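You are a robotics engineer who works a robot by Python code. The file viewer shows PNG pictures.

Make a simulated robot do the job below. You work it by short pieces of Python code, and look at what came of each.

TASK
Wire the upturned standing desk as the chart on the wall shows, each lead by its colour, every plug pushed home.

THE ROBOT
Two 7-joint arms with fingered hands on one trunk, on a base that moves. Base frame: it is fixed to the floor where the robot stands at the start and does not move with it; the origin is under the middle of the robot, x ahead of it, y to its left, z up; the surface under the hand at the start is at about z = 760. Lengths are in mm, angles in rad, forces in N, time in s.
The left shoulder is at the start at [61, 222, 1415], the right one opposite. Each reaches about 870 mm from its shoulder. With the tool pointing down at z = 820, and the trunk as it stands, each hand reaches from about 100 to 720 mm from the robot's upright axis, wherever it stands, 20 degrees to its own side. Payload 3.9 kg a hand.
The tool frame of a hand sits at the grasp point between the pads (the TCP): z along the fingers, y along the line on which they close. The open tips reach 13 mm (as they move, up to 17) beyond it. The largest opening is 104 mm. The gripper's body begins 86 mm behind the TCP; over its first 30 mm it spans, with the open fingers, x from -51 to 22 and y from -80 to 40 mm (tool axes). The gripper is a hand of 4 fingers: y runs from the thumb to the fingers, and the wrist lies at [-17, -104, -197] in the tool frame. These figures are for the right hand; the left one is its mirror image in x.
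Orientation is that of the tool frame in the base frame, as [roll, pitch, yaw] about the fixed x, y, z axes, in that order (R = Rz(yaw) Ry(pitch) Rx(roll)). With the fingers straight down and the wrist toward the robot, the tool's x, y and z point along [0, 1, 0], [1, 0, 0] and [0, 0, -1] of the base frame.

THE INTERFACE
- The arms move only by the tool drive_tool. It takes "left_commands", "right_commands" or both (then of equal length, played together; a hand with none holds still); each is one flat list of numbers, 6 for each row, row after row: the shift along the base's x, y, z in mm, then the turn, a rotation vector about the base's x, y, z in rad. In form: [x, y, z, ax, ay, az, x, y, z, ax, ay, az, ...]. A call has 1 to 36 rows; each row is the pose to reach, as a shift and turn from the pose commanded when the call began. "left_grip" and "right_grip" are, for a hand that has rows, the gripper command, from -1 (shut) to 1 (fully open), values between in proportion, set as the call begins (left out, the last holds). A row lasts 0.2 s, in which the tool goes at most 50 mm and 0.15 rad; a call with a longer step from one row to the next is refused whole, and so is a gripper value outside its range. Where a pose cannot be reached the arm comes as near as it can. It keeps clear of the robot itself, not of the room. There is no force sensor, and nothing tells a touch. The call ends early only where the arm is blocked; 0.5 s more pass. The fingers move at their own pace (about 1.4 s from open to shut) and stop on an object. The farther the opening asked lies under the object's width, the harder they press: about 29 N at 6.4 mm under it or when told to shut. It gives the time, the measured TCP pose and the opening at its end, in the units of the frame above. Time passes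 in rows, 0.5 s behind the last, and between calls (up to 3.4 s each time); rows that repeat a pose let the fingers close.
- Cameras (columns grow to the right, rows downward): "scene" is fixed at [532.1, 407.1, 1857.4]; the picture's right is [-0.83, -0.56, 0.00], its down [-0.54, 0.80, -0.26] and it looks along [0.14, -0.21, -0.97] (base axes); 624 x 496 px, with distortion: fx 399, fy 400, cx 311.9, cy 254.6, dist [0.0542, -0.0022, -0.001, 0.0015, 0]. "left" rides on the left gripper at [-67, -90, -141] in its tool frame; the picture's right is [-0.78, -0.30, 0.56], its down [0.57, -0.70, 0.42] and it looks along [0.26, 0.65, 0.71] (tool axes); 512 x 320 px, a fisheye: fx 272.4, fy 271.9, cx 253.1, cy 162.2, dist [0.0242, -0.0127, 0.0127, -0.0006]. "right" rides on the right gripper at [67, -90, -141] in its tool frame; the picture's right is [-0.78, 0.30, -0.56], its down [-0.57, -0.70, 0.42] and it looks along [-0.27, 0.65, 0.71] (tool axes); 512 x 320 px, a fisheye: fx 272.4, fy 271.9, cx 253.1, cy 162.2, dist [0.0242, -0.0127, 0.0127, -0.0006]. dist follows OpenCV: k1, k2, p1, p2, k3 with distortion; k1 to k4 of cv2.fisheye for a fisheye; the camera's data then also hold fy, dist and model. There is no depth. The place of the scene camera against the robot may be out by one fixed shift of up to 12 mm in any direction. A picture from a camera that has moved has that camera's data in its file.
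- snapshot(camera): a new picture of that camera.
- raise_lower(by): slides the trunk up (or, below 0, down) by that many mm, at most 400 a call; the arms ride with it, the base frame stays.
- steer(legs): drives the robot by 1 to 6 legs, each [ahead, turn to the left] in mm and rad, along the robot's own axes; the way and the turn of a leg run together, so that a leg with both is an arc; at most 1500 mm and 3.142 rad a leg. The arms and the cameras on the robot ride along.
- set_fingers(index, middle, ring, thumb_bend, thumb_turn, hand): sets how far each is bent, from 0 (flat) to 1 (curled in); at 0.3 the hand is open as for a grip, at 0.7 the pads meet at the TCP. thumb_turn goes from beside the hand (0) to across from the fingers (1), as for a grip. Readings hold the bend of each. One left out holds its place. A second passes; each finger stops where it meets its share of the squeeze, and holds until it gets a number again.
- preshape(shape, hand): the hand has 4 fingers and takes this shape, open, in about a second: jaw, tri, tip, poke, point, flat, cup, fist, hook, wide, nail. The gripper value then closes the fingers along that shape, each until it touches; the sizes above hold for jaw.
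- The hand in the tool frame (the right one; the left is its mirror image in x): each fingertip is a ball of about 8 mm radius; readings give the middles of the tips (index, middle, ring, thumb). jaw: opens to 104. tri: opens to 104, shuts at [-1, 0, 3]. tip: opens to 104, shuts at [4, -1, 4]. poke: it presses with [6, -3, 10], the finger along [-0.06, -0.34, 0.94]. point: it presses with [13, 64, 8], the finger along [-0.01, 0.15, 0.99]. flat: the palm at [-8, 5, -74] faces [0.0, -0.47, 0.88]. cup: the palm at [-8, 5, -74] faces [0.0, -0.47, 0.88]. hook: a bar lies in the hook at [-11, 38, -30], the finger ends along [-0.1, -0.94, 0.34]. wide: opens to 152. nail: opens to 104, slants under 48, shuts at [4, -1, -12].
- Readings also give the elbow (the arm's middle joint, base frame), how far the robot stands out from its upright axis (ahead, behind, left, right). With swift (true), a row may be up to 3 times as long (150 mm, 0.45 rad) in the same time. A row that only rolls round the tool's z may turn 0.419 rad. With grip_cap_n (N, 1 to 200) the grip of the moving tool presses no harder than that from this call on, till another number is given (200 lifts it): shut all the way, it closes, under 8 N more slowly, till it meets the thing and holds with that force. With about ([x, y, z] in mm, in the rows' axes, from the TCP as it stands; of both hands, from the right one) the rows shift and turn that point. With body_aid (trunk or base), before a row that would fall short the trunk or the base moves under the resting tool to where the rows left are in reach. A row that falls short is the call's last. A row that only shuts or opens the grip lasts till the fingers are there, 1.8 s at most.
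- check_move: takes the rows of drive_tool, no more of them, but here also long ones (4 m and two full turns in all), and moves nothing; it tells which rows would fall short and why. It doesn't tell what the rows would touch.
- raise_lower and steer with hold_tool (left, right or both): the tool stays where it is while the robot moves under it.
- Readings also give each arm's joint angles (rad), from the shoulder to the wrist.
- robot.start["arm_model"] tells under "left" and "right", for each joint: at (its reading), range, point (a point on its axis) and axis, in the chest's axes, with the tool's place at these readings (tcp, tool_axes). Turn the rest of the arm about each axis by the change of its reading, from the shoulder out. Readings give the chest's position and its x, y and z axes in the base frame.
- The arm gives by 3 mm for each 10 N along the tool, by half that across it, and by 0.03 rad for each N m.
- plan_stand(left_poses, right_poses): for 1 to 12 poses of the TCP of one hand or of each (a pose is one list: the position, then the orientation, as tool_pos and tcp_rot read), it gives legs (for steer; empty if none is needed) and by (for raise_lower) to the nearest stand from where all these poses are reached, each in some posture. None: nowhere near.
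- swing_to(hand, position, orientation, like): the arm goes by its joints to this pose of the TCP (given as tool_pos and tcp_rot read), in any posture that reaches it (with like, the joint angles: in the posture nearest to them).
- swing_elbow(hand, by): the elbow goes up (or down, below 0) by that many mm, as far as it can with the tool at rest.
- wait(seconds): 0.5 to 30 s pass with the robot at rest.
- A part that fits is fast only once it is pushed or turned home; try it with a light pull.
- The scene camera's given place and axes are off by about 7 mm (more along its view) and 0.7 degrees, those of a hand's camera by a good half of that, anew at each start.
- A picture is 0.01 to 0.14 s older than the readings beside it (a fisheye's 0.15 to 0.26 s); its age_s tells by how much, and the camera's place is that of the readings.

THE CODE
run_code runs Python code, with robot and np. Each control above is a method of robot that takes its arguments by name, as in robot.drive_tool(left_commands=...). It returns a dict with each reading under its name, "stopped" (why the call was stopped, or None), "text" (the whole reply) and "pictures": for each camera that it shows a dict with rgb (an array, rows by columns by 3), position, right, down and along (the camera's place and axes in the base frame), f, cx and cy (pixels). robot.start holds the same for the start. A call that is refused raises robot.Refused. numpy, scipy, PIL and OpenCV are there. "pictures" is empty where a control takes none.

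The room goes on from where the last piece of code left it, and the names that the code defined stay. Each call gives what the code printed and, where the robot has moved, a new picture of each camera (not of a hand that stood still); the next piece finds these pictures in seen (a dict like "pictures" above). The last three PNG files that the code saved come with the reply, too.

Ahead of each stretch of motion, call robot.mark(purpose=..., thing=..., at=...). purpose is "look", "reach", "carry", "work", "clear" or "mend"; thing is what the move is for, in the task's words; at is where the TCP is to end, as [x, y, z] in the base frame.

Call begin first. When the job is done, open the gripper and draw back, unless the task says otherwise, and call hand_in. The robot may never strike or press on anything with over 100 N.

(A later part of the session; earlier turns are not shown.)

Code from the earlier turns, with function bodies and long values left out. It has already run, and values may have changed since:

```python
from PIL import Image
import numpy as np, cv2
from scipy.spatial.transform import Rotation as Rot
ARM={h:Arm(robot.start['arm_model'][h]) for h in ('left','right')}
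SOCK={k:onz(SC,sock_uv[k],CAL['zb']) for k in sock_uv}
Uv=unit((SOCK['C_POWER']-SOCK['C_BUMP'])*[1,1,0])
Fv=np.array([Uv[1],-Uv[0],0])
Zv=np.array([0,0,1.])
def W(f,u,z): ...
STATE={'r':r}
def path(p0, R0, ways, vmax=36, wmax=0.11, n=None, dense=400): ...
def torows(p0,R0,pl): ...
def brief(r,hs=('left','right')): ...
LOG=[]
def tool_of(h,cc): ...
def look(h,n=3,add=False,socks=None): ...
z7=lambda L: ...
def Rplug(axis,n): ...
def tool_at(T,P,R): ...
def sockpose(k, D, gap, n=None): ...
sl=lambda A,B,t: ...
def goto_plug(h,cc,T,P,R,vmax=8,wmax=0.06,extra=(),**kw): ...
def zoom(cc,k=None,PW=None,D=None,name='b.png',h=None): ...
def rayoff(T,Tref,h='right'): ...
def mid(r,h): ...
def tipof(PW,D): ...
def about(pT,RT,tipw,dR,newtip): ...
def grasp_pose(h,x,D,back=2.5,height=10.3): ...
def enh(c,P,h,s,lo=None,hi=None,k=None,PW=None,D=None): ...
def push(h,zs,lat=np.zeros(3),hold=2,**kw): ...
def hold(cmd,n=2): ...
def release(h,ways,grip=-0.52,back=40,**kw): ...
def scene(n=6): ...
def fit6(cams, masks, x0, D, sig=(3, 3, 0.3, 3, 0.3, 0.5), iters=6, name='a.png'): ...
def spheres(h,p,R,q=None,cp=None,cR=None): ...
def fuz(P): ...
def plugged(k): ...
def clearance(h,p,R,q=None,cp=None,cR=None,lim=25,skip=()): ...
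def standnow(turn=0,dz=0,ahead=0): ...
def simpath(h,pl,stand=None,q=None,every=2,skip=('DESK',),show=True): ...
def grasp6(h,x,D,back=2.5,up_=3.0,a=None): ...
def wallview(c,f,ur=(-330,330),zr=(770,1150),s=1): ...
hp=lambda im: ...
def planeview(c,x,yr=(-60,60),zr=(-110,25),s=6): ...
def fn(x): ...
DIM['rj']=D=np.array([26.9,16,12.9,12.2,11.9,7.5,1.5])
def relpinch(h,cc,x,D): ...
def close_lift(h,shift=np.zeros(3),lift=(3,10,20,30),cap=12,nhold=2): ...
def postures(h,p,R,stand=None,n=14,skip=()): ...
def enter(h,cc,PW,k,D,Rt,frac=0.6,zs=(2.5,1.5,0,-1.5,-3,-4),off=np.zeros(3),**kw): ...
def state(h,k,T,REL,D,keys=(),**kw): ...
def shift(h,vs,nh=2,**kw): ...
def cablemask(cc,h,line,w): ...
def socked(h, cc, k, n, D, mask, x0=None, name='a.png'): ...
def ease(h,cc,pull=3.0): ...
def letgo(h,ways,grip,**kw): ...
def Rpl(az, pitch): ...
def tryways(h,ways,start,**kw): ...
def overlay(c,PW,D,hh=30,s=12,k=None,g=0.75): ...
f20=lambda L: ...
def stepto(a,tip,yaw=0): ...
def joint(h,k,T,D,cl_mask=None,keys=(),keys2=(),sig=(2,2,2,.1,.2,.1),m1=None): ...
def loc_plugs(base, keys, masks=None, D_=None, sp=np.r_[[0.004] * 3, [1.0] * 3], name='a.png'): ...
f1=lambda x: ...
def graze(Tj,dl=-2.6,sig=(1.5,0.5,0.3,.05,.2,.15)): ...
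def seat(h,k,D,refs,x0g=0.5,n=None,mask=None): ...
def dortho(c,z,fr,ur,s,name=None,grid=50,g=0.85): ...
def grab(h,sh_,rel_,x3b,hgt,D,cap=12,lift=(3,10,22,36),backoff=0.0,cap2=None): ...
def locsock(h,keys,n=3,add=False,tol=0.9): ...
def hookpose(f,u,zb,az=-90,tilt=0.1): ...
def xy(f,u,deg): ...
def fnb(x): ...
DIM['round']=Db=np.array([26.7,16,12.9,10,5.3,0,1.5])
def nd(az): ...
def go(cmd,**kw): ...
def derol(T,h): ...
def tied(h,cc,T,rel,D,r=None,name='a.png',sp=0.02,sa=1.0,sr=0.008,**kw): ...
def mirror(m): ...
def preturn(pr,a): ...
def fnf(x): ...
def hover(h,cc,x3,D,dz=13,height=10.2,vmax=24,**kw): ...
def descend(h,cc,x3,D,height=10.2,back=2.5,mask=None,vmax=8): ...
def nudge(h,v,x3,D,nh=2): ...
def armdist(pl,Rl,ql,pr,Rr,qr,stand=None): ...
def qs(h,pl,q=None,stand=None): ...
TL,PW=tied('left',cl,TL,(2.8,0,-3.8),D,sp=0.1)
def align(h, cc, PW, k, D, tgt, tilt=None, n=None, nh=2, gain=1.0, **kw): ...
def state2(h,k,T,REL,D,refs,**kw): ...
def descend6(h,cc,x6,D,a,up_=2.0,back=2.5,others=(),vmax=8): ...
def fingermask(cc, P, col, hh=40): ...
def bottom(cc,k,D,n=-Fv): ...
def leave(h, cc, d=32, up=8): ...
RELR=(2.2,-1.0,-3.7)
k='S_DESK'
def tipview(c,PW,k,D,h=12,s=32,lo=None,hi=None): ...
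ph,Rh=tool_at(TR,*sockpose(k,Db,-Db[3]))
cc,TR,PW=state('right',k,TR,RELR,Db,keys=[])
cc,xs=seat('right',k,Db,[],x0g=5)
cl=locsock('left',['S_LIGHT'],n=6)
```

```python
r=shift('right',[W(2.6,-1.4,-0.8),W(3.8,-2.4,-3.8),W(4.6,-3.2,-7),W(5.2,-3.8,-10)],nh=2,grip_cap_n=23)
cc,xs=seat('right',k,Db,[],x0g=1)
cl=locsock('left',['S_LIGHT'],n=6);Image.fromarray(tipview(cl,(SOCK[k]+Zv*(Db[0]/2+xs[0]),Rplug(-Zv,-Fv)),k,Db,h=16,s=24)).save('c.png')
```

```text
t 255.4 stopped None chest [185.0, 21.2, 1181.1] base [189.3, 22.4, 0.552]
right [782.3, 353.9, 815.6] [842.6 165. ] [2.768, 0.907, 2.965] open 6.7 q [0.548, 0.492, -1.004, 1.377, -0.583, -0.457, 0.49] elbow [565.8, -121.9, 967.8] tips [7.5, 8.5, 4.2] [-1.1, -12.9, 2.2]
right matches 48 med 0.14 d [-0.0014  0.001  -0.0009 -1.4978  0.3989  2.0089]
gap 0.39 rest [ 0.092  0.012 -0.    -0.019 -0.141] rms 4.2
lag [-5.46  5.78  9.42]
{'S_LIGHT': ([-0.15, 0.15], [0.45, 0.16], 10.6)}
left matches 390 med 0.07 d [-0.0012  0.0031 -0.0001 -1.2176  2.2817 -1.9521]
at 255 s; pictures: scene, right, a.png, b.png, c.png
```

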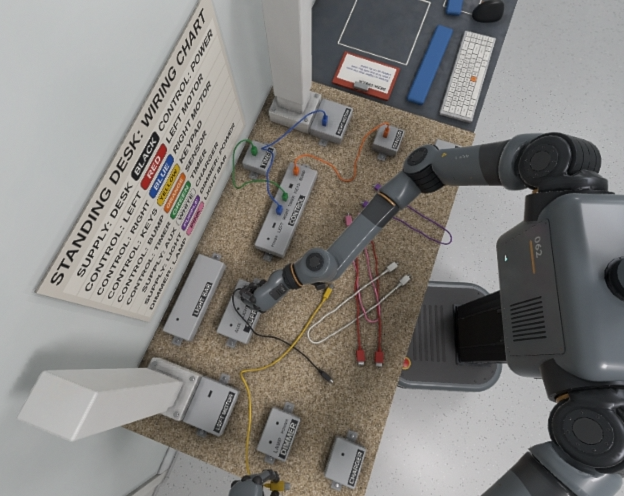

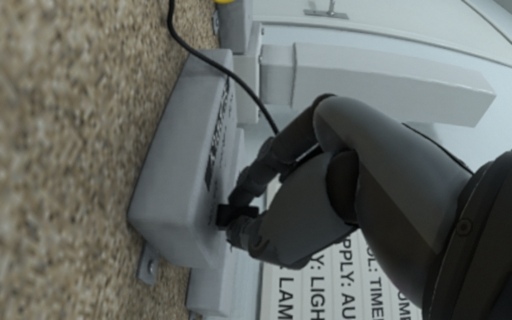

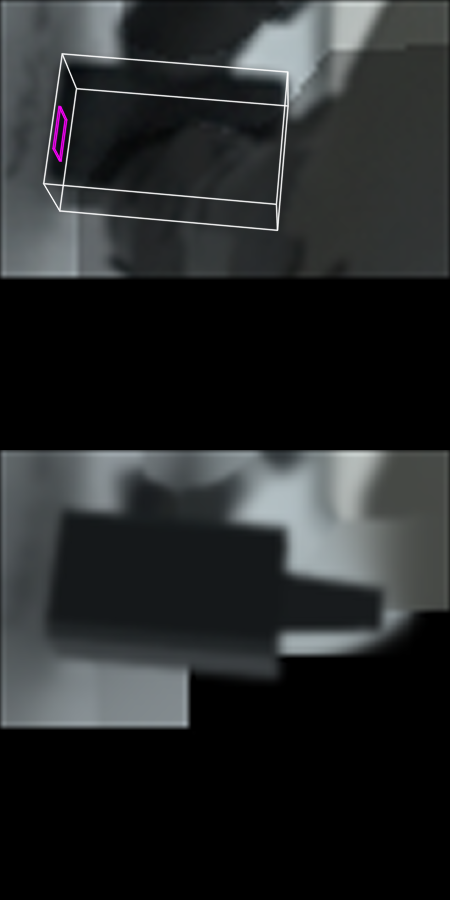

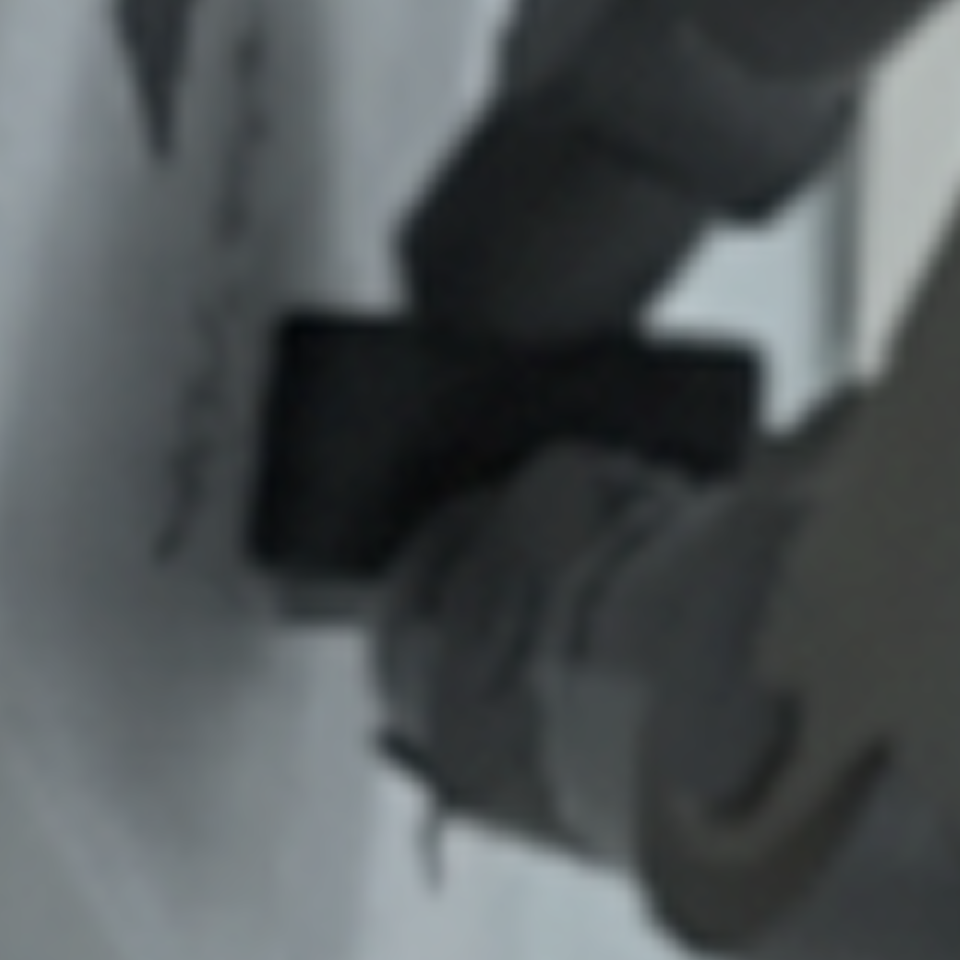

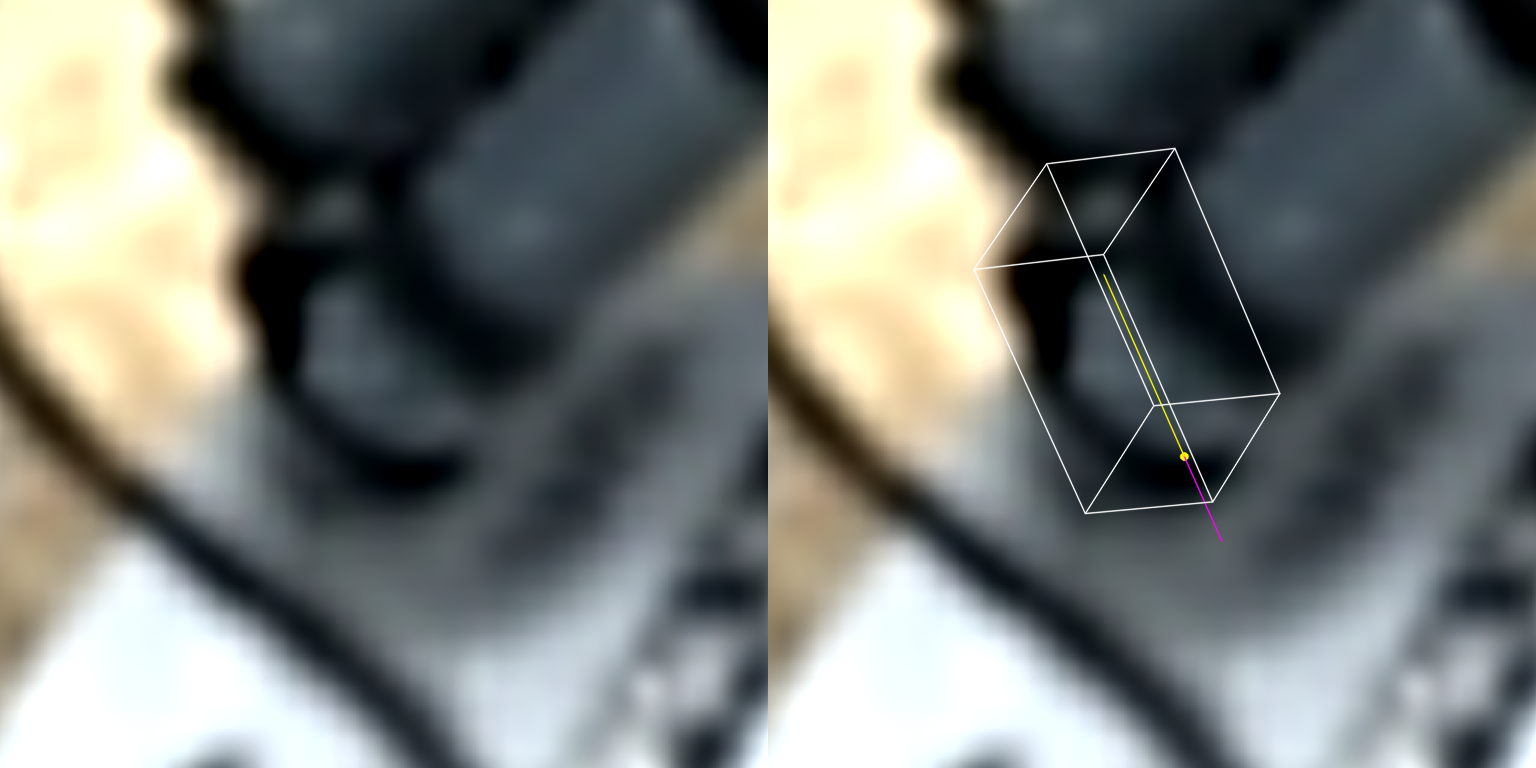

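```python
r=ease('right',cc,pull=3.0)
cc,xs=seat('right',k,Db,[],x0g=0.4)
```

```text
t 256.9 stopped None chest [186.7, 22.3, 1180.9] base [189.4, 22.4, 0.55]
right [782.0, 354.4, 817.6] [842.4 165.5] [2.787, 0.903, 2.973] open 7.0 q [0.562, 0.501, -1.021, 1.4, -0.541, -0.492, 0.466] elbow [569.8, -122.9, 965.3] tips [6.7, 6.6, 3.9] [1.1, -13.8, 3.2]
right matches 51 med 0.13 d [-0.002   0.0012 -0.0006 -1.3027  0.1473  1.0207]
gap 0.36 rest [-0.011  0.12   0.002 -0.012 -0.158] rms 4.7
lag [-0.19  0.65 -1.35]
at 257 s; pictures: scene, a.png, b.png
```

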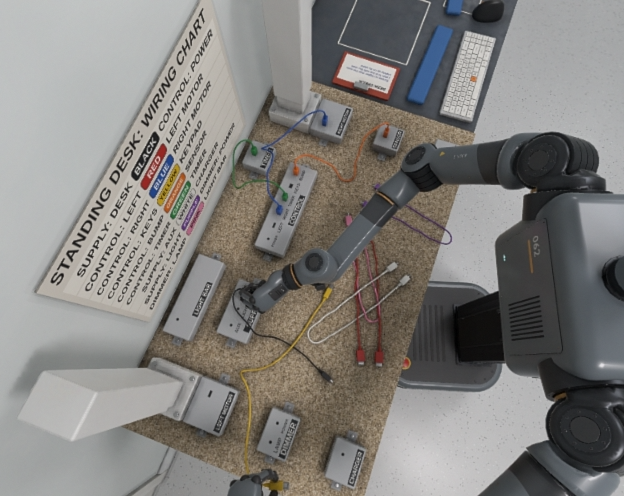

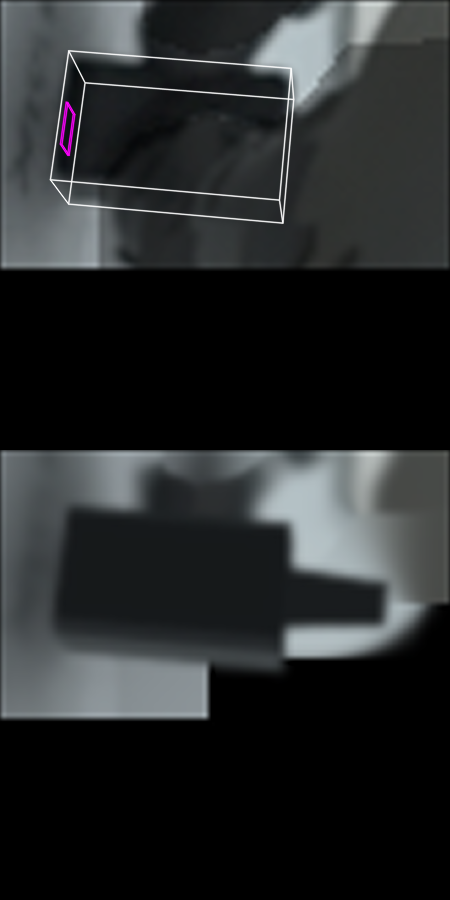

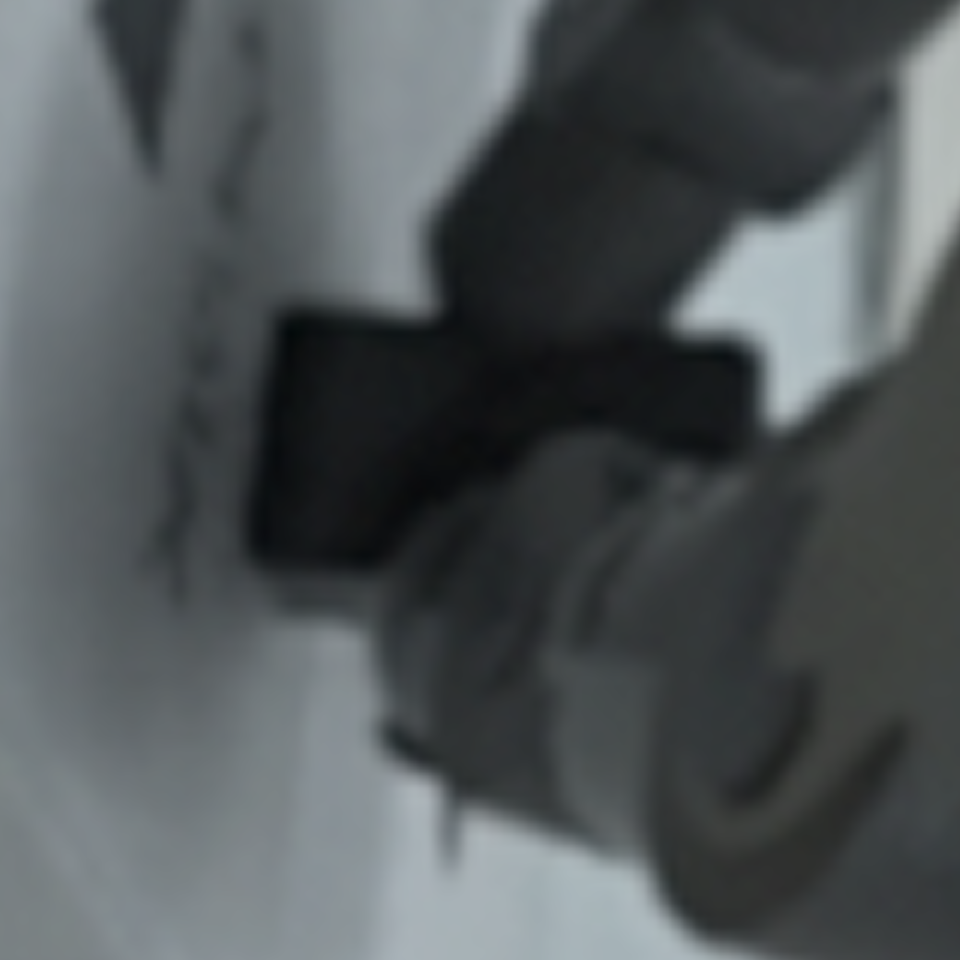

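```python
plugged('S_DESK');ccS=cc
cl=look('left');RELL=(3.1,0.5,-3.8);TL,PWL=tied('left',cl,TL,RELL,D,sp=0.1)
for turn in (-0.45,-0.61,-0.75):
    for kk in ('C_KEYS','KEYPAD'):
        ph,Rh=tool_at(TL,*sockpose(kk,D,-D[3]));print(turn,kk);postures('left',ph,Rh,stand=standnow(turn),n=6)
for kk in ('C_KEYS','KEYPAD'):
    ph,Rh=tool_at(TL,*sockpose(kk,D,-D[3]))
    print(robot.plan_stand(left_poses=[[float(v) for v in np.r_[ph,Rot.from_matrix(Rh).as_euler('xyz')]]])['text'][:300])
```

```text
left matches 385 med 0.07 d [-0.0001  0.0033 -0.0013 -1.7777  2.6084 -1.3457]
in hand change [ 0.345 -0.075 -0.265  0.006 -0.112  0.056] sd [0.083 0.097 0.165 0.008 0.013 0.007] rms [13.5]
rel [ 2.99  0.22 -4.43]
-0.45 C_KEYS
[0.24, -0.15, -0.48, 1.35, -0.06, -0.3, -1.0] [369.0, 120.0, 911.0] {'CONTROL': ('th1', 7), 'DESK': ('cam', 25), 'P_C_TIMER': ('th2', 5), 'Q_C_TIMER': ('th2', 11), 'P_C_BUMP': ('idx2', -1), 'Q_C_BUMP': ('idx2', 5), 'P_C_RIGHT': ('th3', 40)}
[0.31, 0.01, -0.63, 1.3, -0.37, -0.24, -0.46] [394.0, 155.0, 912.0] {'CONTROL': ('th1', 7), 'DESK': ('cam', 25), 'P_C_TIMER': ('th2', 5), 'Q_C_TIMER': ('th2', 11), 'P_C_BUMP': ('idx2', -1), 'Q_C_BUMP': ('idx2', 5), 'P_C_RIGHT': ('th3', 40)}
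[0.31, 0.0, -0.62, 1.3, -0.36, -0.24, -0.48] [393.0, 154.0, 912.0] {'CONTROL': ('th1', 7), 'DESK': ('cam', 25), 'P_C_TIMER': ('th2', 5), 'Q_C_TIMER': ('th2', 11), 'P_C_BUMP': ('idx2', -1), 'Q_C_BUMP': ('idx2', 5), 'P_C_RIGHT': ('th3', 40)}
[0.37, 0.1, -0.71, 1.26, -0.59, -0.23, -0.11] [413.0, 176.0, 918.0] {'CONTROL': ('th1', 7), 'DESK': ('cam', 25), 'P_C_TIMER': ('th2', 5), 'Q_C_TIMER': ('th2', 11), 'P_C_BUMP': ('idx2', -1), 'Q_C_BUMP': ('idx2', 5), 'P_C_RIGHT': ('th3', 40)}
[0.48, 0.25, -0.87, 1.23, -0.84, -0.25, 0.39] [447.0, 206.0, 936.0] {'CONTROL': ('th1', 7), 'DESK': ('cam', 25), 'P_C_TIMER': ('th2', 5), 'Q_C_TIMER': ('th2', 11), 'P_C_BUMP': ('idx2', -1), 'Q_C_BUMP': ('idx2', 5), 'P_C_RIGHT': ('th3', 40)}
[0.31, -0.0, -0.33, 1.23, -2.37, 0.24, 1.4] [399.0, 158.0, 914.0] {'CONTROL': ('th1', 7), 'DESK': ('cam', 25), 'P_C_TIMER': ('th2', 5), 'Q_C_TIMER': ('th2', 11), 'P_C_BUMP': ('idx2', -1), 'Q_C_BUMP': ('idx2', 5), 'P_C_RIGHT': ('th3', 40)}
-0.45 KEYPAD
[0.26, -0.35, -1.54, 1.05, -1.14, -1.01, 0.57] [328.0, 55.0, 927.0] {'KEYPADBOX': ('th1', 7)}
[0.34, -0.34, -1.59, 1.06, -1.06, -1.06, 0.6] [344.0, 53.0, 931.0] {'KEYPADBOX': ('th1', 7)}
-0.61 C_KEYS
[0.15, -0.01, -0.42, 1.49, -0.18, -0.31, -0.81] [379.0, 135.0, 899.0] {'CONTROL': ('th1', 7), 'DESK': ('cam', 25), 'P_C_TIMER': ('th2', 5), 'Q_C_TIMER': ('th2', 11), 'P_C_BUMP': ('idx2', -1), 'Q_C_BUMP': ('idx2', 5), 'P_C_RIGHT': ('th3', 40)}
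[0.24, 0.22, -0.6, 1.43, -0.58, -0.27, -0.12] [421.0, 185.0, 908.0] {'CONTROL': ('th1', 7), 'DESK': ('cam', 25), 'P_C_TIMER': ('th2', 5), 'Q_C_TIMER': ('th2', 11), 'P_C_BUMP': ('idx2', -1), 'Q_C_BUMP': ('idx2', 5), 'P_C_RIGHT': ('th3', 40)}
[0.89, 0.76, -1.27, 1.64, 2.75, 0.65, -2.51] [582.0, 245.0, 1062.0] {'CONTROL': ('th1', 7), 'DESK': ('cam', 25), 'P_C_TIMER': ('th2', 5), 'Q_C_TIMER': ('th2', 11), 'P_C_BUMP': ('idx2', -1), 'Q_C_BUMP': ('idx2', 5), 'P_C_RIGHT': ('th3', 40)}
[0.89, 0.76, -1.28, 1.64, 2.75, 0.65, -2.5] [582.0, 245.0, 1063.0] {'CONTROL': ('th1', 7), 'DESK': ('cam', 25), 'P_C_TIMER': ('th2', 5), 'Q_C_TIMER': ('th2', 11), 'P_C_BUMP': ('idx2', -1), 'Q_C_BUMP': ('idx2', 5), 'P_C_RIGHT': ('th3', 40)}
-0.61 KEYPAD
[-0.11, -0.36, -1.19, 1.13, -1.6, -0.8, 0.49] [267.0, 54.0, 920.0] {'KEYPADBOX': ('th1', 7)}
[0.32, -0.25, -1.49, 1.16, -1.08, -1.13, 0.57] [366.0, 50.0, 921.0] {'KEYPADBOX': ('th1', 7)}
[1.23, -0.3, -2.05, 1.31, -0.1, -1.53, 1.14] [490.0, -40.0, 1055.0] {'KEYPADBOX': ('th1', 7)}
-0.75 C_KEYS
[0.05, 0.09, -0.35, 1.6, -0.26, -0.31, -0.67] [388.0, 148.0, 894.0] {'CONTROL': ('th1', 7), 'DESK': ('cam', 25), 'P_C_TIMER': ('th2', 5), 'Q_C_TIMER': ('th2', 11), 'P_C_BUMP': ('idx2', -1), 'Q_C_BUMP': ('idx2', 5), 'P_C_RIGHT': ('th3', 40)}
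[0.06, 0.11, -0.37, 1.6, -0.31, -0.31, -0.6] [393.0, 154.0, 894.0] {'CONTROL': ('th1', 7), 'DESK': ('cam', 25), 'P_C_TIMER': ('th2', 5), 'Q_C_TIMER': ('th2', 11), 'P_C_BUMP': ('idx2', -1), 'Q_C_BUMP': ('idx2', 5), 'P_C_RIGHT': ('th3', 40)}
[0.06, 0.12, -0.38, 1.59, -0.33, -0.3, -0.57] [394.0, 156.0, 895.0] {'CONTROL': ('th1', 7), 'DESK': ('cam', 25), 'P_C_TIMER': ('th2', 5), 'Q_C_TIMER': ('th2', 11), 'P_C_BUMP': ('idx2', -1), 'Q_C_BUMP': ('idx2', 5), 'P_C_RIGHT': ('th3', 40)}
[0.47, 0.8, -1.06, 1.53, -0.89, -0.54, 0.9] [548.0, 254.0, 997.0] {'CONTROL': ('th1', 7), 'DESK': ('cam', 25), 'P_C_TIMER': ('th2', 5), 'Q_C_TIMER': ('th2', 11), 'P_C_BUMP': ('idx2', -1), 'Q_C_BUMP': ('idx2', 5), 'P_C_RIGHT': ('th3', 40)}
[0.69, 0.9, -1.35, 1.54, -0.86, -0.66, 1.12] [586.0, 248.0, 1043.0] {'CONTROL': ('th1', 7), 'DESK': ('cam', 25), 'P_C_TIMER': ('th2', 5), 'Q_C_TIMER': ('th2', 11), 'P_C_BUMP': ('idx2', -1), 'Q_C_BUMP': ('idx2', 5), 'P_C_RIGHT': ('th3', 40)}
[0.11, 0.31, -0.21, 1.59, -2.77, 0.3, 2.04] [433.0, 199.0, 908.0] {'CONTROL': ('th1', 7), 'DESK': ('cam', 25), 'P_C_TIMER': ('th2', 5), 'Q_C_TIMER': ('th2', 11), 'P_C_BUMP': ('idx2', -1), 'Q_C_BUMP': ('idx2', 5), 'P_C_RIGHT': ('th3', 40)}
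-0.75 KEYPAD
[0.05, -0.24, -1.22, 1.22, -1.38, -0.99, 0.49] [324.0, 55.0, 908.0] {'KEYPADBOX': ('th1', 7)}
[-0.14, -0.32, -1.09, 1.21, -1.63, -0.83, 0.48] [276.0, 55.0, 915.0] {'KEYPADBOX': ('th1', 7)}
[0.43, -0.13, -1.5, 1.26, -0.95, -1.28, 0.62] [416.0, 36.0, 923.0] {'KEYPADBOX': ('th1', 7)}
[0.97, -0.12, -1.88, 1.36, -0.36, -1.57, 0.96] [503.0, -27.0, 1004.0] {'KEYPADBOX': ('th1', 7)}
[0.74, -0.08, -1.45, 1.55, 2.52, 1.48, -2.69] [485.0, 4.0, 968.0] {'KEYPADBOX': ('th1', 7)}
legs: [[75.0, 0.0]]
by: -200.0
legs: [[0.0, 1.107], [-167.7, 0.0], [0.0, -1.107]]
by: 0.0
at 257 s; pictures: scene, a.png
```

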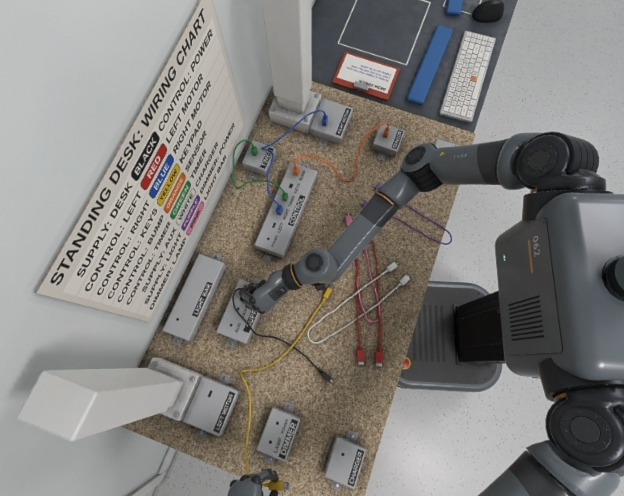

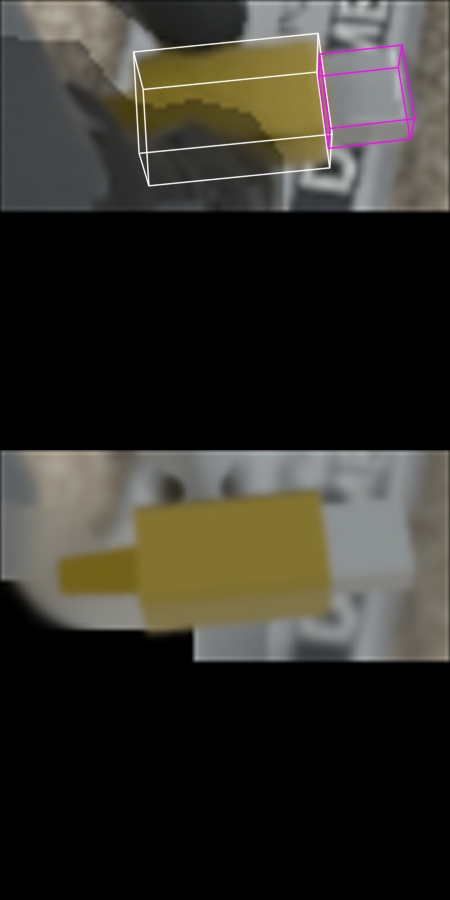

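```python
TURN=-0.65
p2,R2,w0=leave('right',ccS);stR=STATE['cmd']
parkR=tool_at(TR,W(690,-400,990),Rpl(178,50))
wR=[w0,(W(770,90,910),sl(R2,parkR[1],0.3)),(W(740,-150,965),sl(R2,parkR[1],0.8)),parkR]
plR=[(p2,R2),(p2,R2)]+path(p2,R2,wR,vmax=44,wmax=0.13)
stL=tool_of('left',cl)
preL=preturn(tool_at(TL,W(725,-60,1040),Rpl(-178,55)),TURN);print(np.round(fuz(preL[0])))
wL=[tool_at(TL,W(620,400,1010),Rpl(-152,35)),preL]
plL=path(*stL,wL,vmax=30);n=max(len(plR),len(plL)+6);pL=[stL]*(n-len(plL))+plL;pR=plR+[plR[-1]]*(n-len(plR))
qa=qs('left',pL);qb=qs('right',pR);print(n,min(armdist(*a,q,*b,q2) for a,q,b,q2 in zip(pL,qa,pR,qb)))
simpath('right',plR,every=4);simpath('left',plL,every=4)
cmd=hold({'left_commands':torows(*stL,pL),'right_commands':torows(*stR,pR)},1);print(robot.check_move(**cmd)['text'][:200])
# after the turn
stn=standnow(TURN);aftR=preturn(parkR,-TURN);aftL=preturn(preL,-TURN);print(np.round(fuz(aftR[0])))
pg,Rg=tool_at(TL,*sockpose('C_KEYS',D,8));pl2=path(*aftL,[(pg+Zv*70-Fv*25,Rg),(pg+Zv*25-Fv*3,Rg),(pg,Rg)],vmax=30)
qL=simpath('left',pl2,stand=stn,q=qa[-1],every=3)
ph,Rh=tool_at(TL,*sockpose('KEYPAD',D,-D[3]));qq,e=ARM['left'].ik(stn[1].T@(ph-stn[0]),stn[1].T@Rh,np.array([0.3,-0.2,-1.45,1.2,-1.1,-1.1,0.57]),it=40,null=0.02);print(armdist(ph,Rh,qq,*aftR,qb[-1],stand=stn))
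```

```text
[ 640.  272. 1050.]
19 (302, 'idx3', 'palmI')
0 [844. 166. 816.] [ 0.56  0.49 -1.02  1.39 -0.55 -0.48  0.47] e 0 elb [ 524. -248.  968.] {'SUPPLY': ('th1', 7), 'P_S_DESK': ('th1', -4), 'Q_S_DESK': ('th1', 0)}
4 [787. 132. 885.] [ 0.58  0.75 -1.06  1.88 -0.15 -0.76  0.32] e 0 elb [ 539. -311. 1006.] {}
8 [755. -21. 942.] [ 0.47  1.44 -0.85  2.34  0.5  -0.62  0.28] e 0 elb [ 497. -444. 1146.] {}
12 [ 734. -186.  971.] [ 0.63  2.14 -0.89  2.38  2.17 -0.32 -0.87] e 0 elb [ 399. -454. 1322.] {}
16 [ 702. -350.  994.] [ 1.11  2.35 -1.43  2.07  2.67 -0.83 -1.52] e 0 elb [ 328. -462. 1321.] {}
18 [ 692. -398.  999.] [ 1.23  2.37 -1.55  1.96  2.65 -0.98 -1.57] e 0 elb [ 318. -467. 1309.] {}
0 [610. 513. 935.] [ 0.88  1.05 -0.58  1.07  1.91 -1.72 -1.03] e 0 elb [ 308.  477. 1126.] {}
4 [ 620.  432. 1004.] [ 0.62  1.36 -0.4   1.8   1.93 -1.26 -0.71] e 0 elb [ 215.  504. 1154.] {}
8 [ 633.  330. 1041.] [ 0.55  1.49 -0.43  2.31  1.43 -0.88 -0.14] e 0 elb [ 187.  506. 1179.] {}
11 [ 640.  272. 1050.] [ 0.63  1.35 -0.58  2.46  0.92 -0.99  0.23] e 0 elb [ 218.  503. 1148.] {}
every row is in reach
left fingertips at the last pose, as now bent (base frame): [[568.0, 398.0, 1044.0], [544.0, 400.0, 1105.0], [547.0, 414.0, 1120.0], [546.0, 414.0, 1044.0]]
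right fingertips at t
[ 362. -625.  999.]
0 [ 731.  -71. 1043.] [ 0.68  1.34 -0.68  2.45  0.83 -0.96  0.26] e 0 elb [ 535.  372. 1149.] {}
3 [ 768. -129.  992.] [ 0.67  1.03 -0.92  2.24  0.25 -0.94  0.27] e 0 elb [ 556.  318. 1075.] {}
6 [ 809. -163.  922.] [ 0.54  0.78 -1.    1.88 -0.35 -0.71  0.35] e 0 elb [ 534.  278. 1006.] {}
9 [ 842. -166.  849.] [ 0.44  0.61 -0.93  1.55 -0.71 -0.47  0.5 ] e 0 elb [507. 249. 966.] {'P_C_TIMER': ('th1', 20), 'Q_C_TIMER': ('th2', 12), 'P_C_BUMP': ('idx1', 19), 'Q_C_BUMP': ('idx2', 7)}
10 [ 843. -166.  838.] [ 0.43  0.59 -0.91  1.51 -0.76 -0.44  0.53] e 0 elb [502. 245. 960.] {'P_C_TIMER': ('th1', 12), 'Q_C_TIMER': ('th2', 11), 'P_C_BUMP': ('idx1', 10), 'Q_C_BUMP': ('idx2', 5)}
(198, 'palmR', 'idx2')
at 257 s; pictures: scene
```

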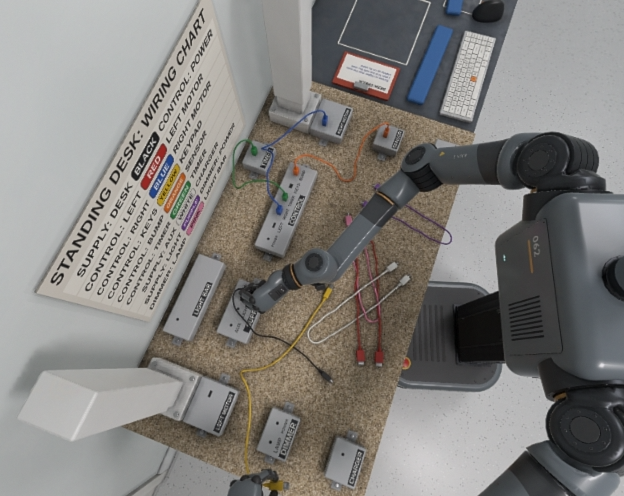

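```python
parkR=tool_at(TR,W(720,-400,930),Rpl(160,40))
wR=[w0,(W(780,90,905),sl(R2,parkR[1],0.3)),(W(770,-150,925),sl(R2,parkR[1],0.8)),parkR]
plR=[(p2,R2),(p2,R2)]+path(p2,R2,wR,vmax=44,wmax=0.13)
preL=preturn(tool_at(TL,W(735,-60,1005),Rpl(-178,55)),TURN);print(np.round(fuz(preL[0])))
wL=[tool_at(TL,W(620,400,990),Rpl(-152,35)),preL]
plL=path(*stL,wL,vmax=28);n=max(len(plR),len(plL)+6);pL=[stL]*(n-len(plL))+plL;pR=plR+[plR[-1]]*(n-len(plR))
qa=qs('left',pL);qb=qs('right',pR);print(n,min(armdist(*a,q,*b,q2) for a,q,b,q2 in zip(pL,qa,pR,qb)))
simpath('right',plR,every=3);simpath('left',plL,every=4)
cmd=hold({'left_commands':torows(*stL,pL),'right_commands':torows(*stR,pR)},1);print(robot.check_move(**cmd)['text'][:200])
aftR=preturn(parkR,-TURN);print(np.round(fuz(aftR[0])),armdist(ph,Rh,qq,*aftR,qb[-1],stand=stn))
```

```text
[ 648.  278. 1015.]
19 (303, 'idx3', 'palmI')
0 [844. 166. 816.] [ 0.56  0.49 -1.02  1.39 -0.55 -0.48  0.47] e 0 elb [ 524. -248.  968.] {'SUPPLY': ('th1', 7), 'P_S_DESK': ('th1', -4), 'Q_S_DESK': ('th1', 0)}
3 [810. 158. 857.] [ 0.58  0.61 -1.06  1.66 -0.35 -0.67  0.38] e 0 elb [ 532. -276.  983.] {}
6 [775.  58. 910.] [ 0.52  0.99 -0.93  2.13  0.18 -0.86  0.35] e 0 elb [ 528. -371. 1044.] {}
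9 [774. -66. 920.] [ 0.36  1.46 -0.72  2.27  0.68 -0.63  0.33] e 0 elb [ 483. -453. 1147.] {}
12 [ 764. -189.  928.] [ 0.31  1.96 -0.69  2.27  1.6  -0.31 -0.16] e 0 elb [ 434. -461. 1281.] {}
15 [ 743. -312.  934.] [ 0.61  2.15 -1.04  2.05  2.61 -0.52 -1.12] e 0 elb [ 397. -455. 1320.] {}
18 [ 724. -399.  938.] [ 0.83  2.18 -1.33  1.84  2.74 -0.76 -1.33] e 0 elb [ 381. -461. 1316.] {}
0 [610. 512. 933.] [ 0.87  1.06 -0.58  1.08  1.91 -1.72 -1.03] e 0 elb [ 307.  478. 1125.] {}
4 [620. 430. 989.] [ 0.59  1.35 -0.41  1.81  1.92 -1.23 -0.72] e 0 elb [ 212.  503. 1149.] {}
8 [ 637.  332. 1011.] [ 0.51  1.45 -0.47  2.3   1.34 -0.85 -0.14] e 0 elb [ 188.  505. 1163.] {}
11 [ 648.  278. 1015.] [ 0.55  1.29 -0.62  2.42  0.81 -0.95  0.2 ] e 0 elb [ 217.  499. 1124.] {}
every row is in reach
left fingertips at the last pose, as now bent (base frame): [[575.0, 405.0, 1009.0], [550.0, 407.0, 1070.0], [553.0, 421.0, 1085.0], [553.0, 422.0, 1009.0]]
right fingertips at t
[ 387. -645.  938.] (197, 'palmR', 'idx2')
at 257 s; pictures: scene
```

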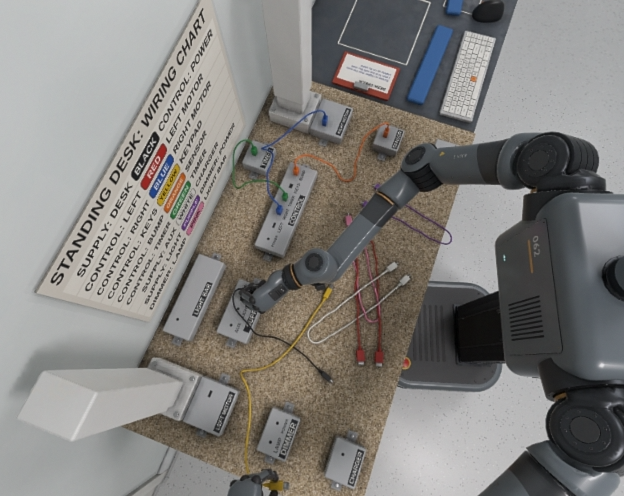

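```python
robot.mark(purpose='carry',thing='yellow lead, first plug, to CONTROL KEYS (right hand clears)',at=[float(v) for v in preL[0]])
r=go(cmd,right_grip=-0.52)
sc=scene();dortho(sc,762,(400,1030),(-520,560),1.25,'a.png')
```

```text
t 261.4 stopped None chest [188.7, 21.9, 1180.0] base [189.4, 22.4, 0.552]
left [566.2, 416.5, 1014.9] [646.7 275.5] [2.981, -0.427, 1.195] open 11.2 q [0.531, 1.271, -0.597, 2.431, 0.803, -0.977, 0.187] elbow [99.1, 532.0, 1116.0] tips [-8.0, 11.1, 3.3] [-0.5, -16.1, 2.4]
right [794.0, -225.0, 938.6] [ 721.2 -401.2] [3.122, 0.011, 2.791] open 26.2 q [0.735, 2.197, -1.26, 1.843, 2.791, -0.759, -1.367] elbow [476.5, -358.2, 1319.9] tips [7.9, 19.8, 3.8] [0.0, -22.1, 2.4]
at 262 s; pictures: scene, right, left, a.png
```

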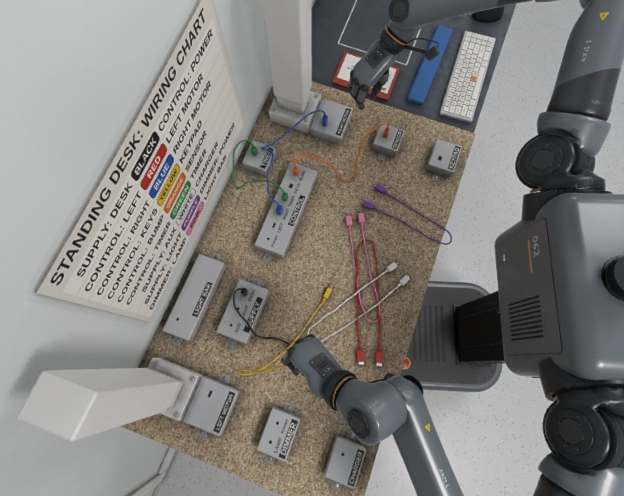

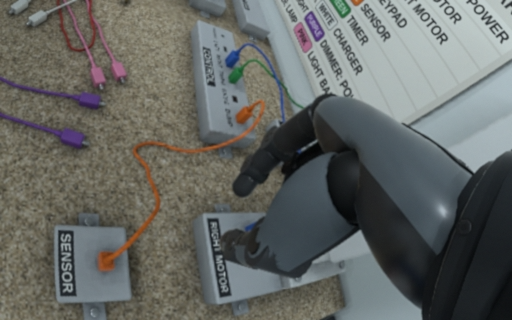

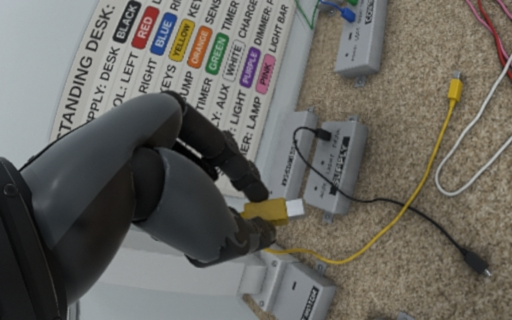

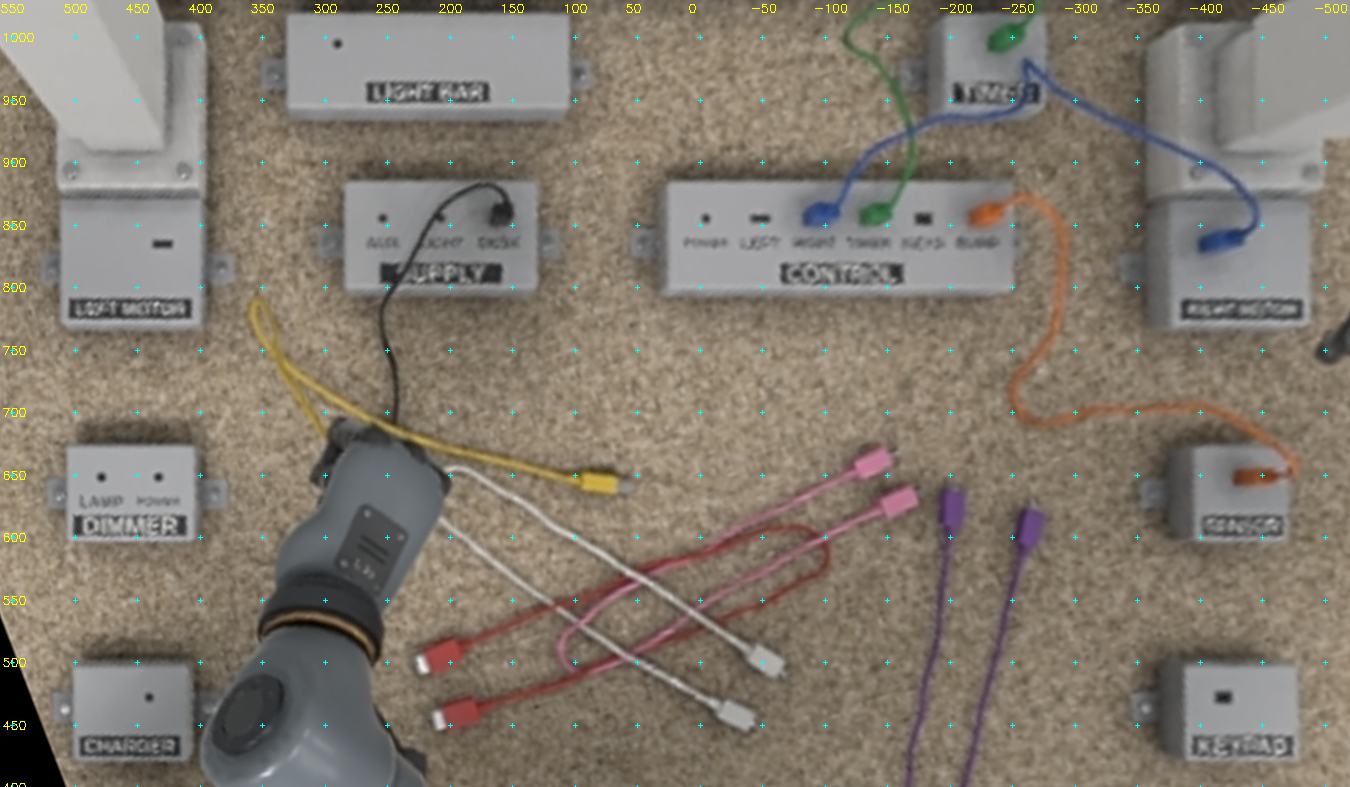

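```python
robot.mark(purpose='carry',thing='yellow lead, first plug, to CONTROL KEYS',at=[float(v) for v in preturn(preL,-TURN)[0]])
r=robot.steer(legs=[[0,TURN]]);STATE['r']=r;LOG.append(r);brief(r)
sc=scene();dortho(sc,762,(400,1030),(-520,560),1.25,'a.png')
cl=look('left');TL,PWL=tied('left',cl,TL,RELL,D,sp=0.1,name='b.png')
```

```text
t 264.3 stopped None chest [188.9, 21.4, 1179.9] base [189.0, 19.2, -0.08]
left [726.6, 111.6, 1014.3] [732.8 -58.1] [2.982, -0.427, 0.556] open 11.2 q [0.529, 1.272, -0.595, 2.431, 0.805, -0.976, 0.185] elbow [419.7, 490.8, 1117.0] tips [-8.0, 11.1, 3.3] [-0.5, -16.1, 2.4]
right [527.2, -538.6, 937.0] [ 389.6 -645.2] [3.122, 0.012, 2.151] open 26.2 q [0.796, 2.196, -1.311, 1.85, 2.759, -0.763, -1.346] elbow [191.5, -458.0, 1314.9] tips [7.9, 19.8, 3.8] [0.0, -22.1, 2.4]
left matches 354 med 0.08 d [-0.0024  0.0052 -0.0007 -0.438   1.2762  0.5999]
in hand change [-0.491 -0.1   -0.361  0.004  0.066  0.099] sd [0.051 0.11  0.17  0.007 0.011 0.006] rms [19.5]
rel [ 2.9   0.11 -3.98]
at 265 s; pictures: scene, right, left, a.png, b.png
```

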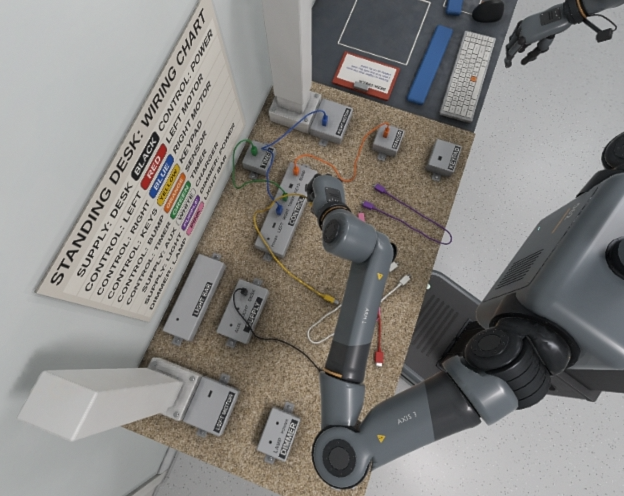

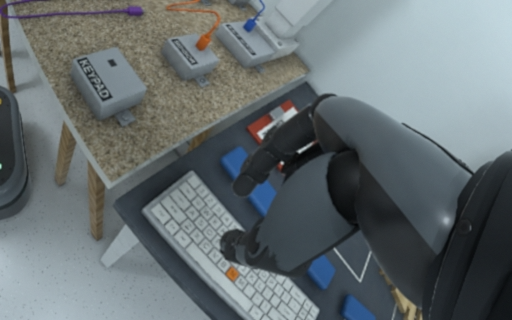

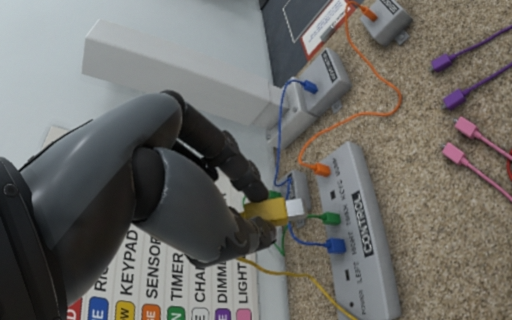

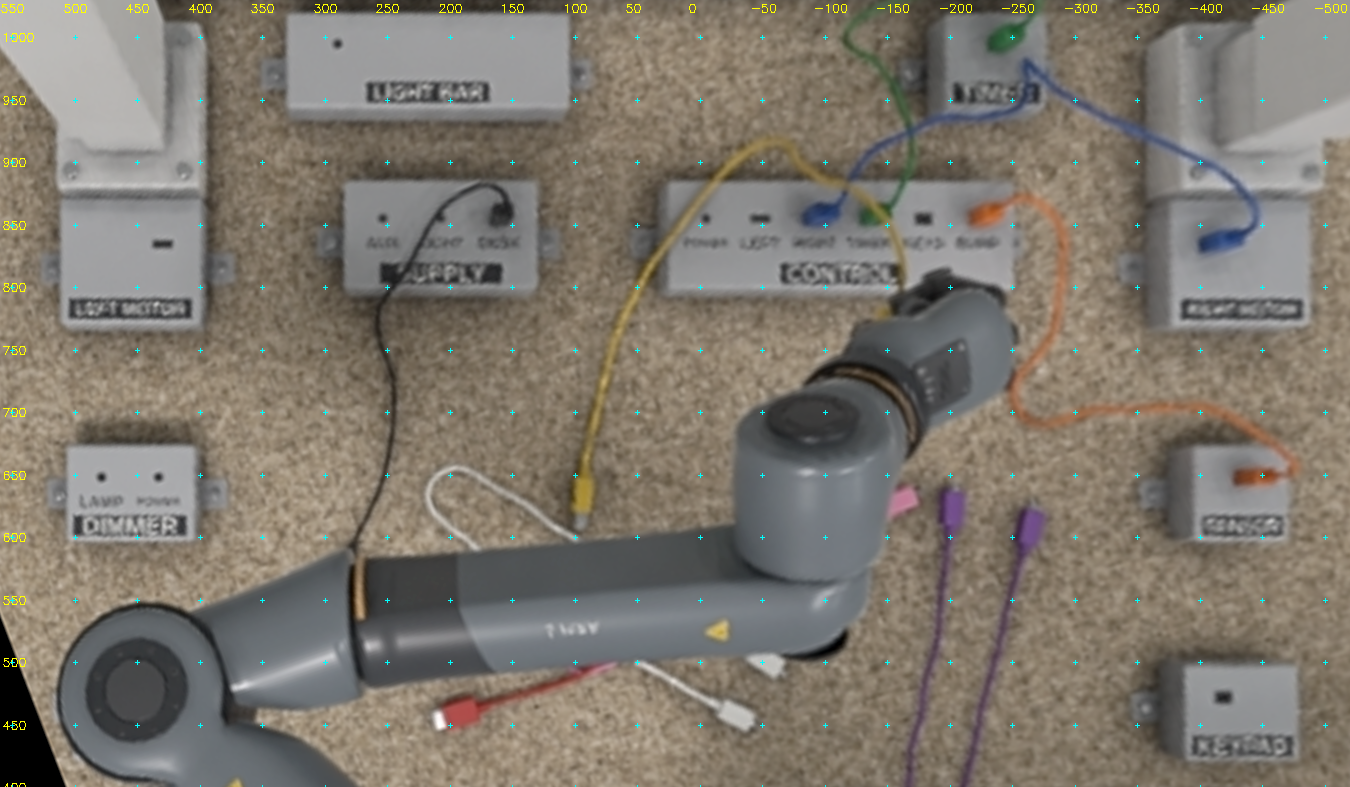

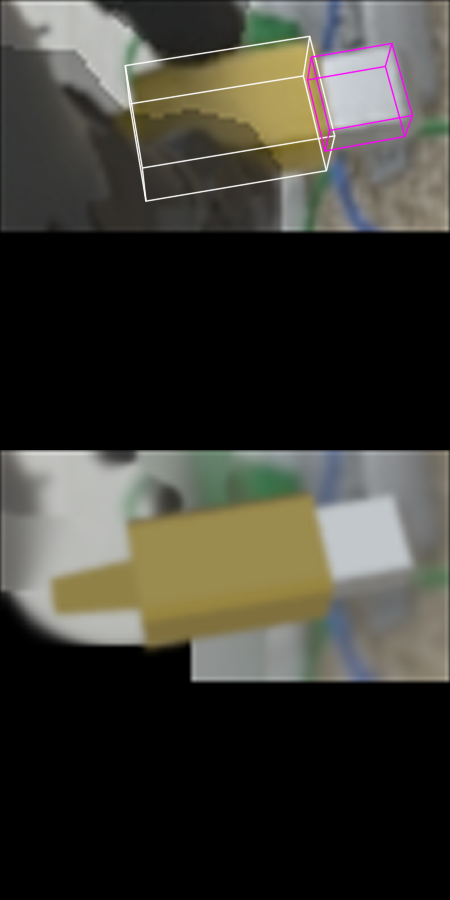

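```python
k='C_KEYS';stL=tool_of('left',cl);pg,Rg=tool_at(TL,*sockpose(k,D,12))
wL=[(pg+Zv*85-Fv*35+Uv*20,sl(stL[1],Rg,0.75)),(pg+Zv*25-Fv*4+Uv*1,Rg),(pg,Rg)]
plL=path(*stL,wL,vmax=30);simpath('left',plL,every=2)
robot.mark(purpose='carry',thing='yellow lead, first plug, to CONTROL KEYS',at=[float(v) for v in pg])
r=go(hold({'left_commands':torows(*stL,plL)},2));STATE['cmd']=(pg,Rg)
cl,TL,PW=state2('left',k,TL,RELL,D,['C_BUMP','C_TIMER'],sp=0.08)
```

```text
0 [ 740.  -67. 1009.] [ 0.55  1.22 -0.64  2.4   0.74 -0.99  0.18] e 0 elb [ 527.  367. 1106.] {}
2 [ 768. -105.  981.] [ 0.6   1.04 -0.81  2.26  0.43 -0.98  0.16] e 0 elb [ 544.  329. 1068.] {}
4 [ 797. -137.  944.] [ 0.6   0.88 -0.93  2.07  0.13 -0.88  0.14] e 0 elb [ 546.  295. 1033.] {}
6 [ 826. -158.  899.] [ 0.57  0.74 -0.98  1.83 -0.14 -0.74  0.16] e 0 elb [ 538.  266. 1002.] {}
8 [ 842. -166.  852.] [ 0.51  0.62 -0.97  1.62 -0.37 -0.59  0.22] e 0 elb [521. 245. 976.] {'P_C_TIMER': ('th1', 24), 'Q_C_TIMER': ('th1', 14), 'P_C_BUMP': ('idx1', 21), 'Q_C_BUMP': ('idx2', 7)}
9 [ 844. -167.  841.] [ 0.5   0.6  -0.97  1.59 -0.41 -0.57  0.23] e 0 elb [517. 242. 971.] {'P_C_TIMER': ('th1', 16), 'Q_C_TIMER': ('th2', 11), 'P_C_BUMP': ('idx1', 11), 'Q_C_BUMP': ('idx2', 4)}
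t 267.5 stopped None chest [189.0, 21.6, 1179.9] base [189.0, 19.2, -0.08]
left [859.3, 32.2, 841.3] [ 843.8 -165.8] [2.882, -0.977, 0.555] open 11.5 q [0.48, 0.593, -0.948, 1.587, -0.419, -0.557, 0.218] elbow [441.7, 350.3, 967.3] tips [-8.0, 11.1, 3.3] [-2.1, -15.3, 3.5]
left matches 59 med 0.13 d [-0.0012  0.003   0.      1.7685 -0.357   0.3686]
C_BUMP [-0.1 -0.3] 8.6
C_TIMER [-0.09 -0.12] 8.9
[-0.0006  0.0002 -0.0001  0.0644  0.0953  0.1019]
lag (tool - command) [-0.52  1.41 -1.86] [-0.003 -0.001  0.001]
in hand change [-0.483 -1.038 -0.459  0.011 -0.12  -0.032] sd [0.09  0.094 0.169 0.007 0.016 0.008] rms [10.0]
rel [ 2.11 -0.51 -4.54]
TIP [-3.19  2.26  9.71] [-0.118  0.029  0.005]
at 268 s; pictures: scene, left, b.png
```

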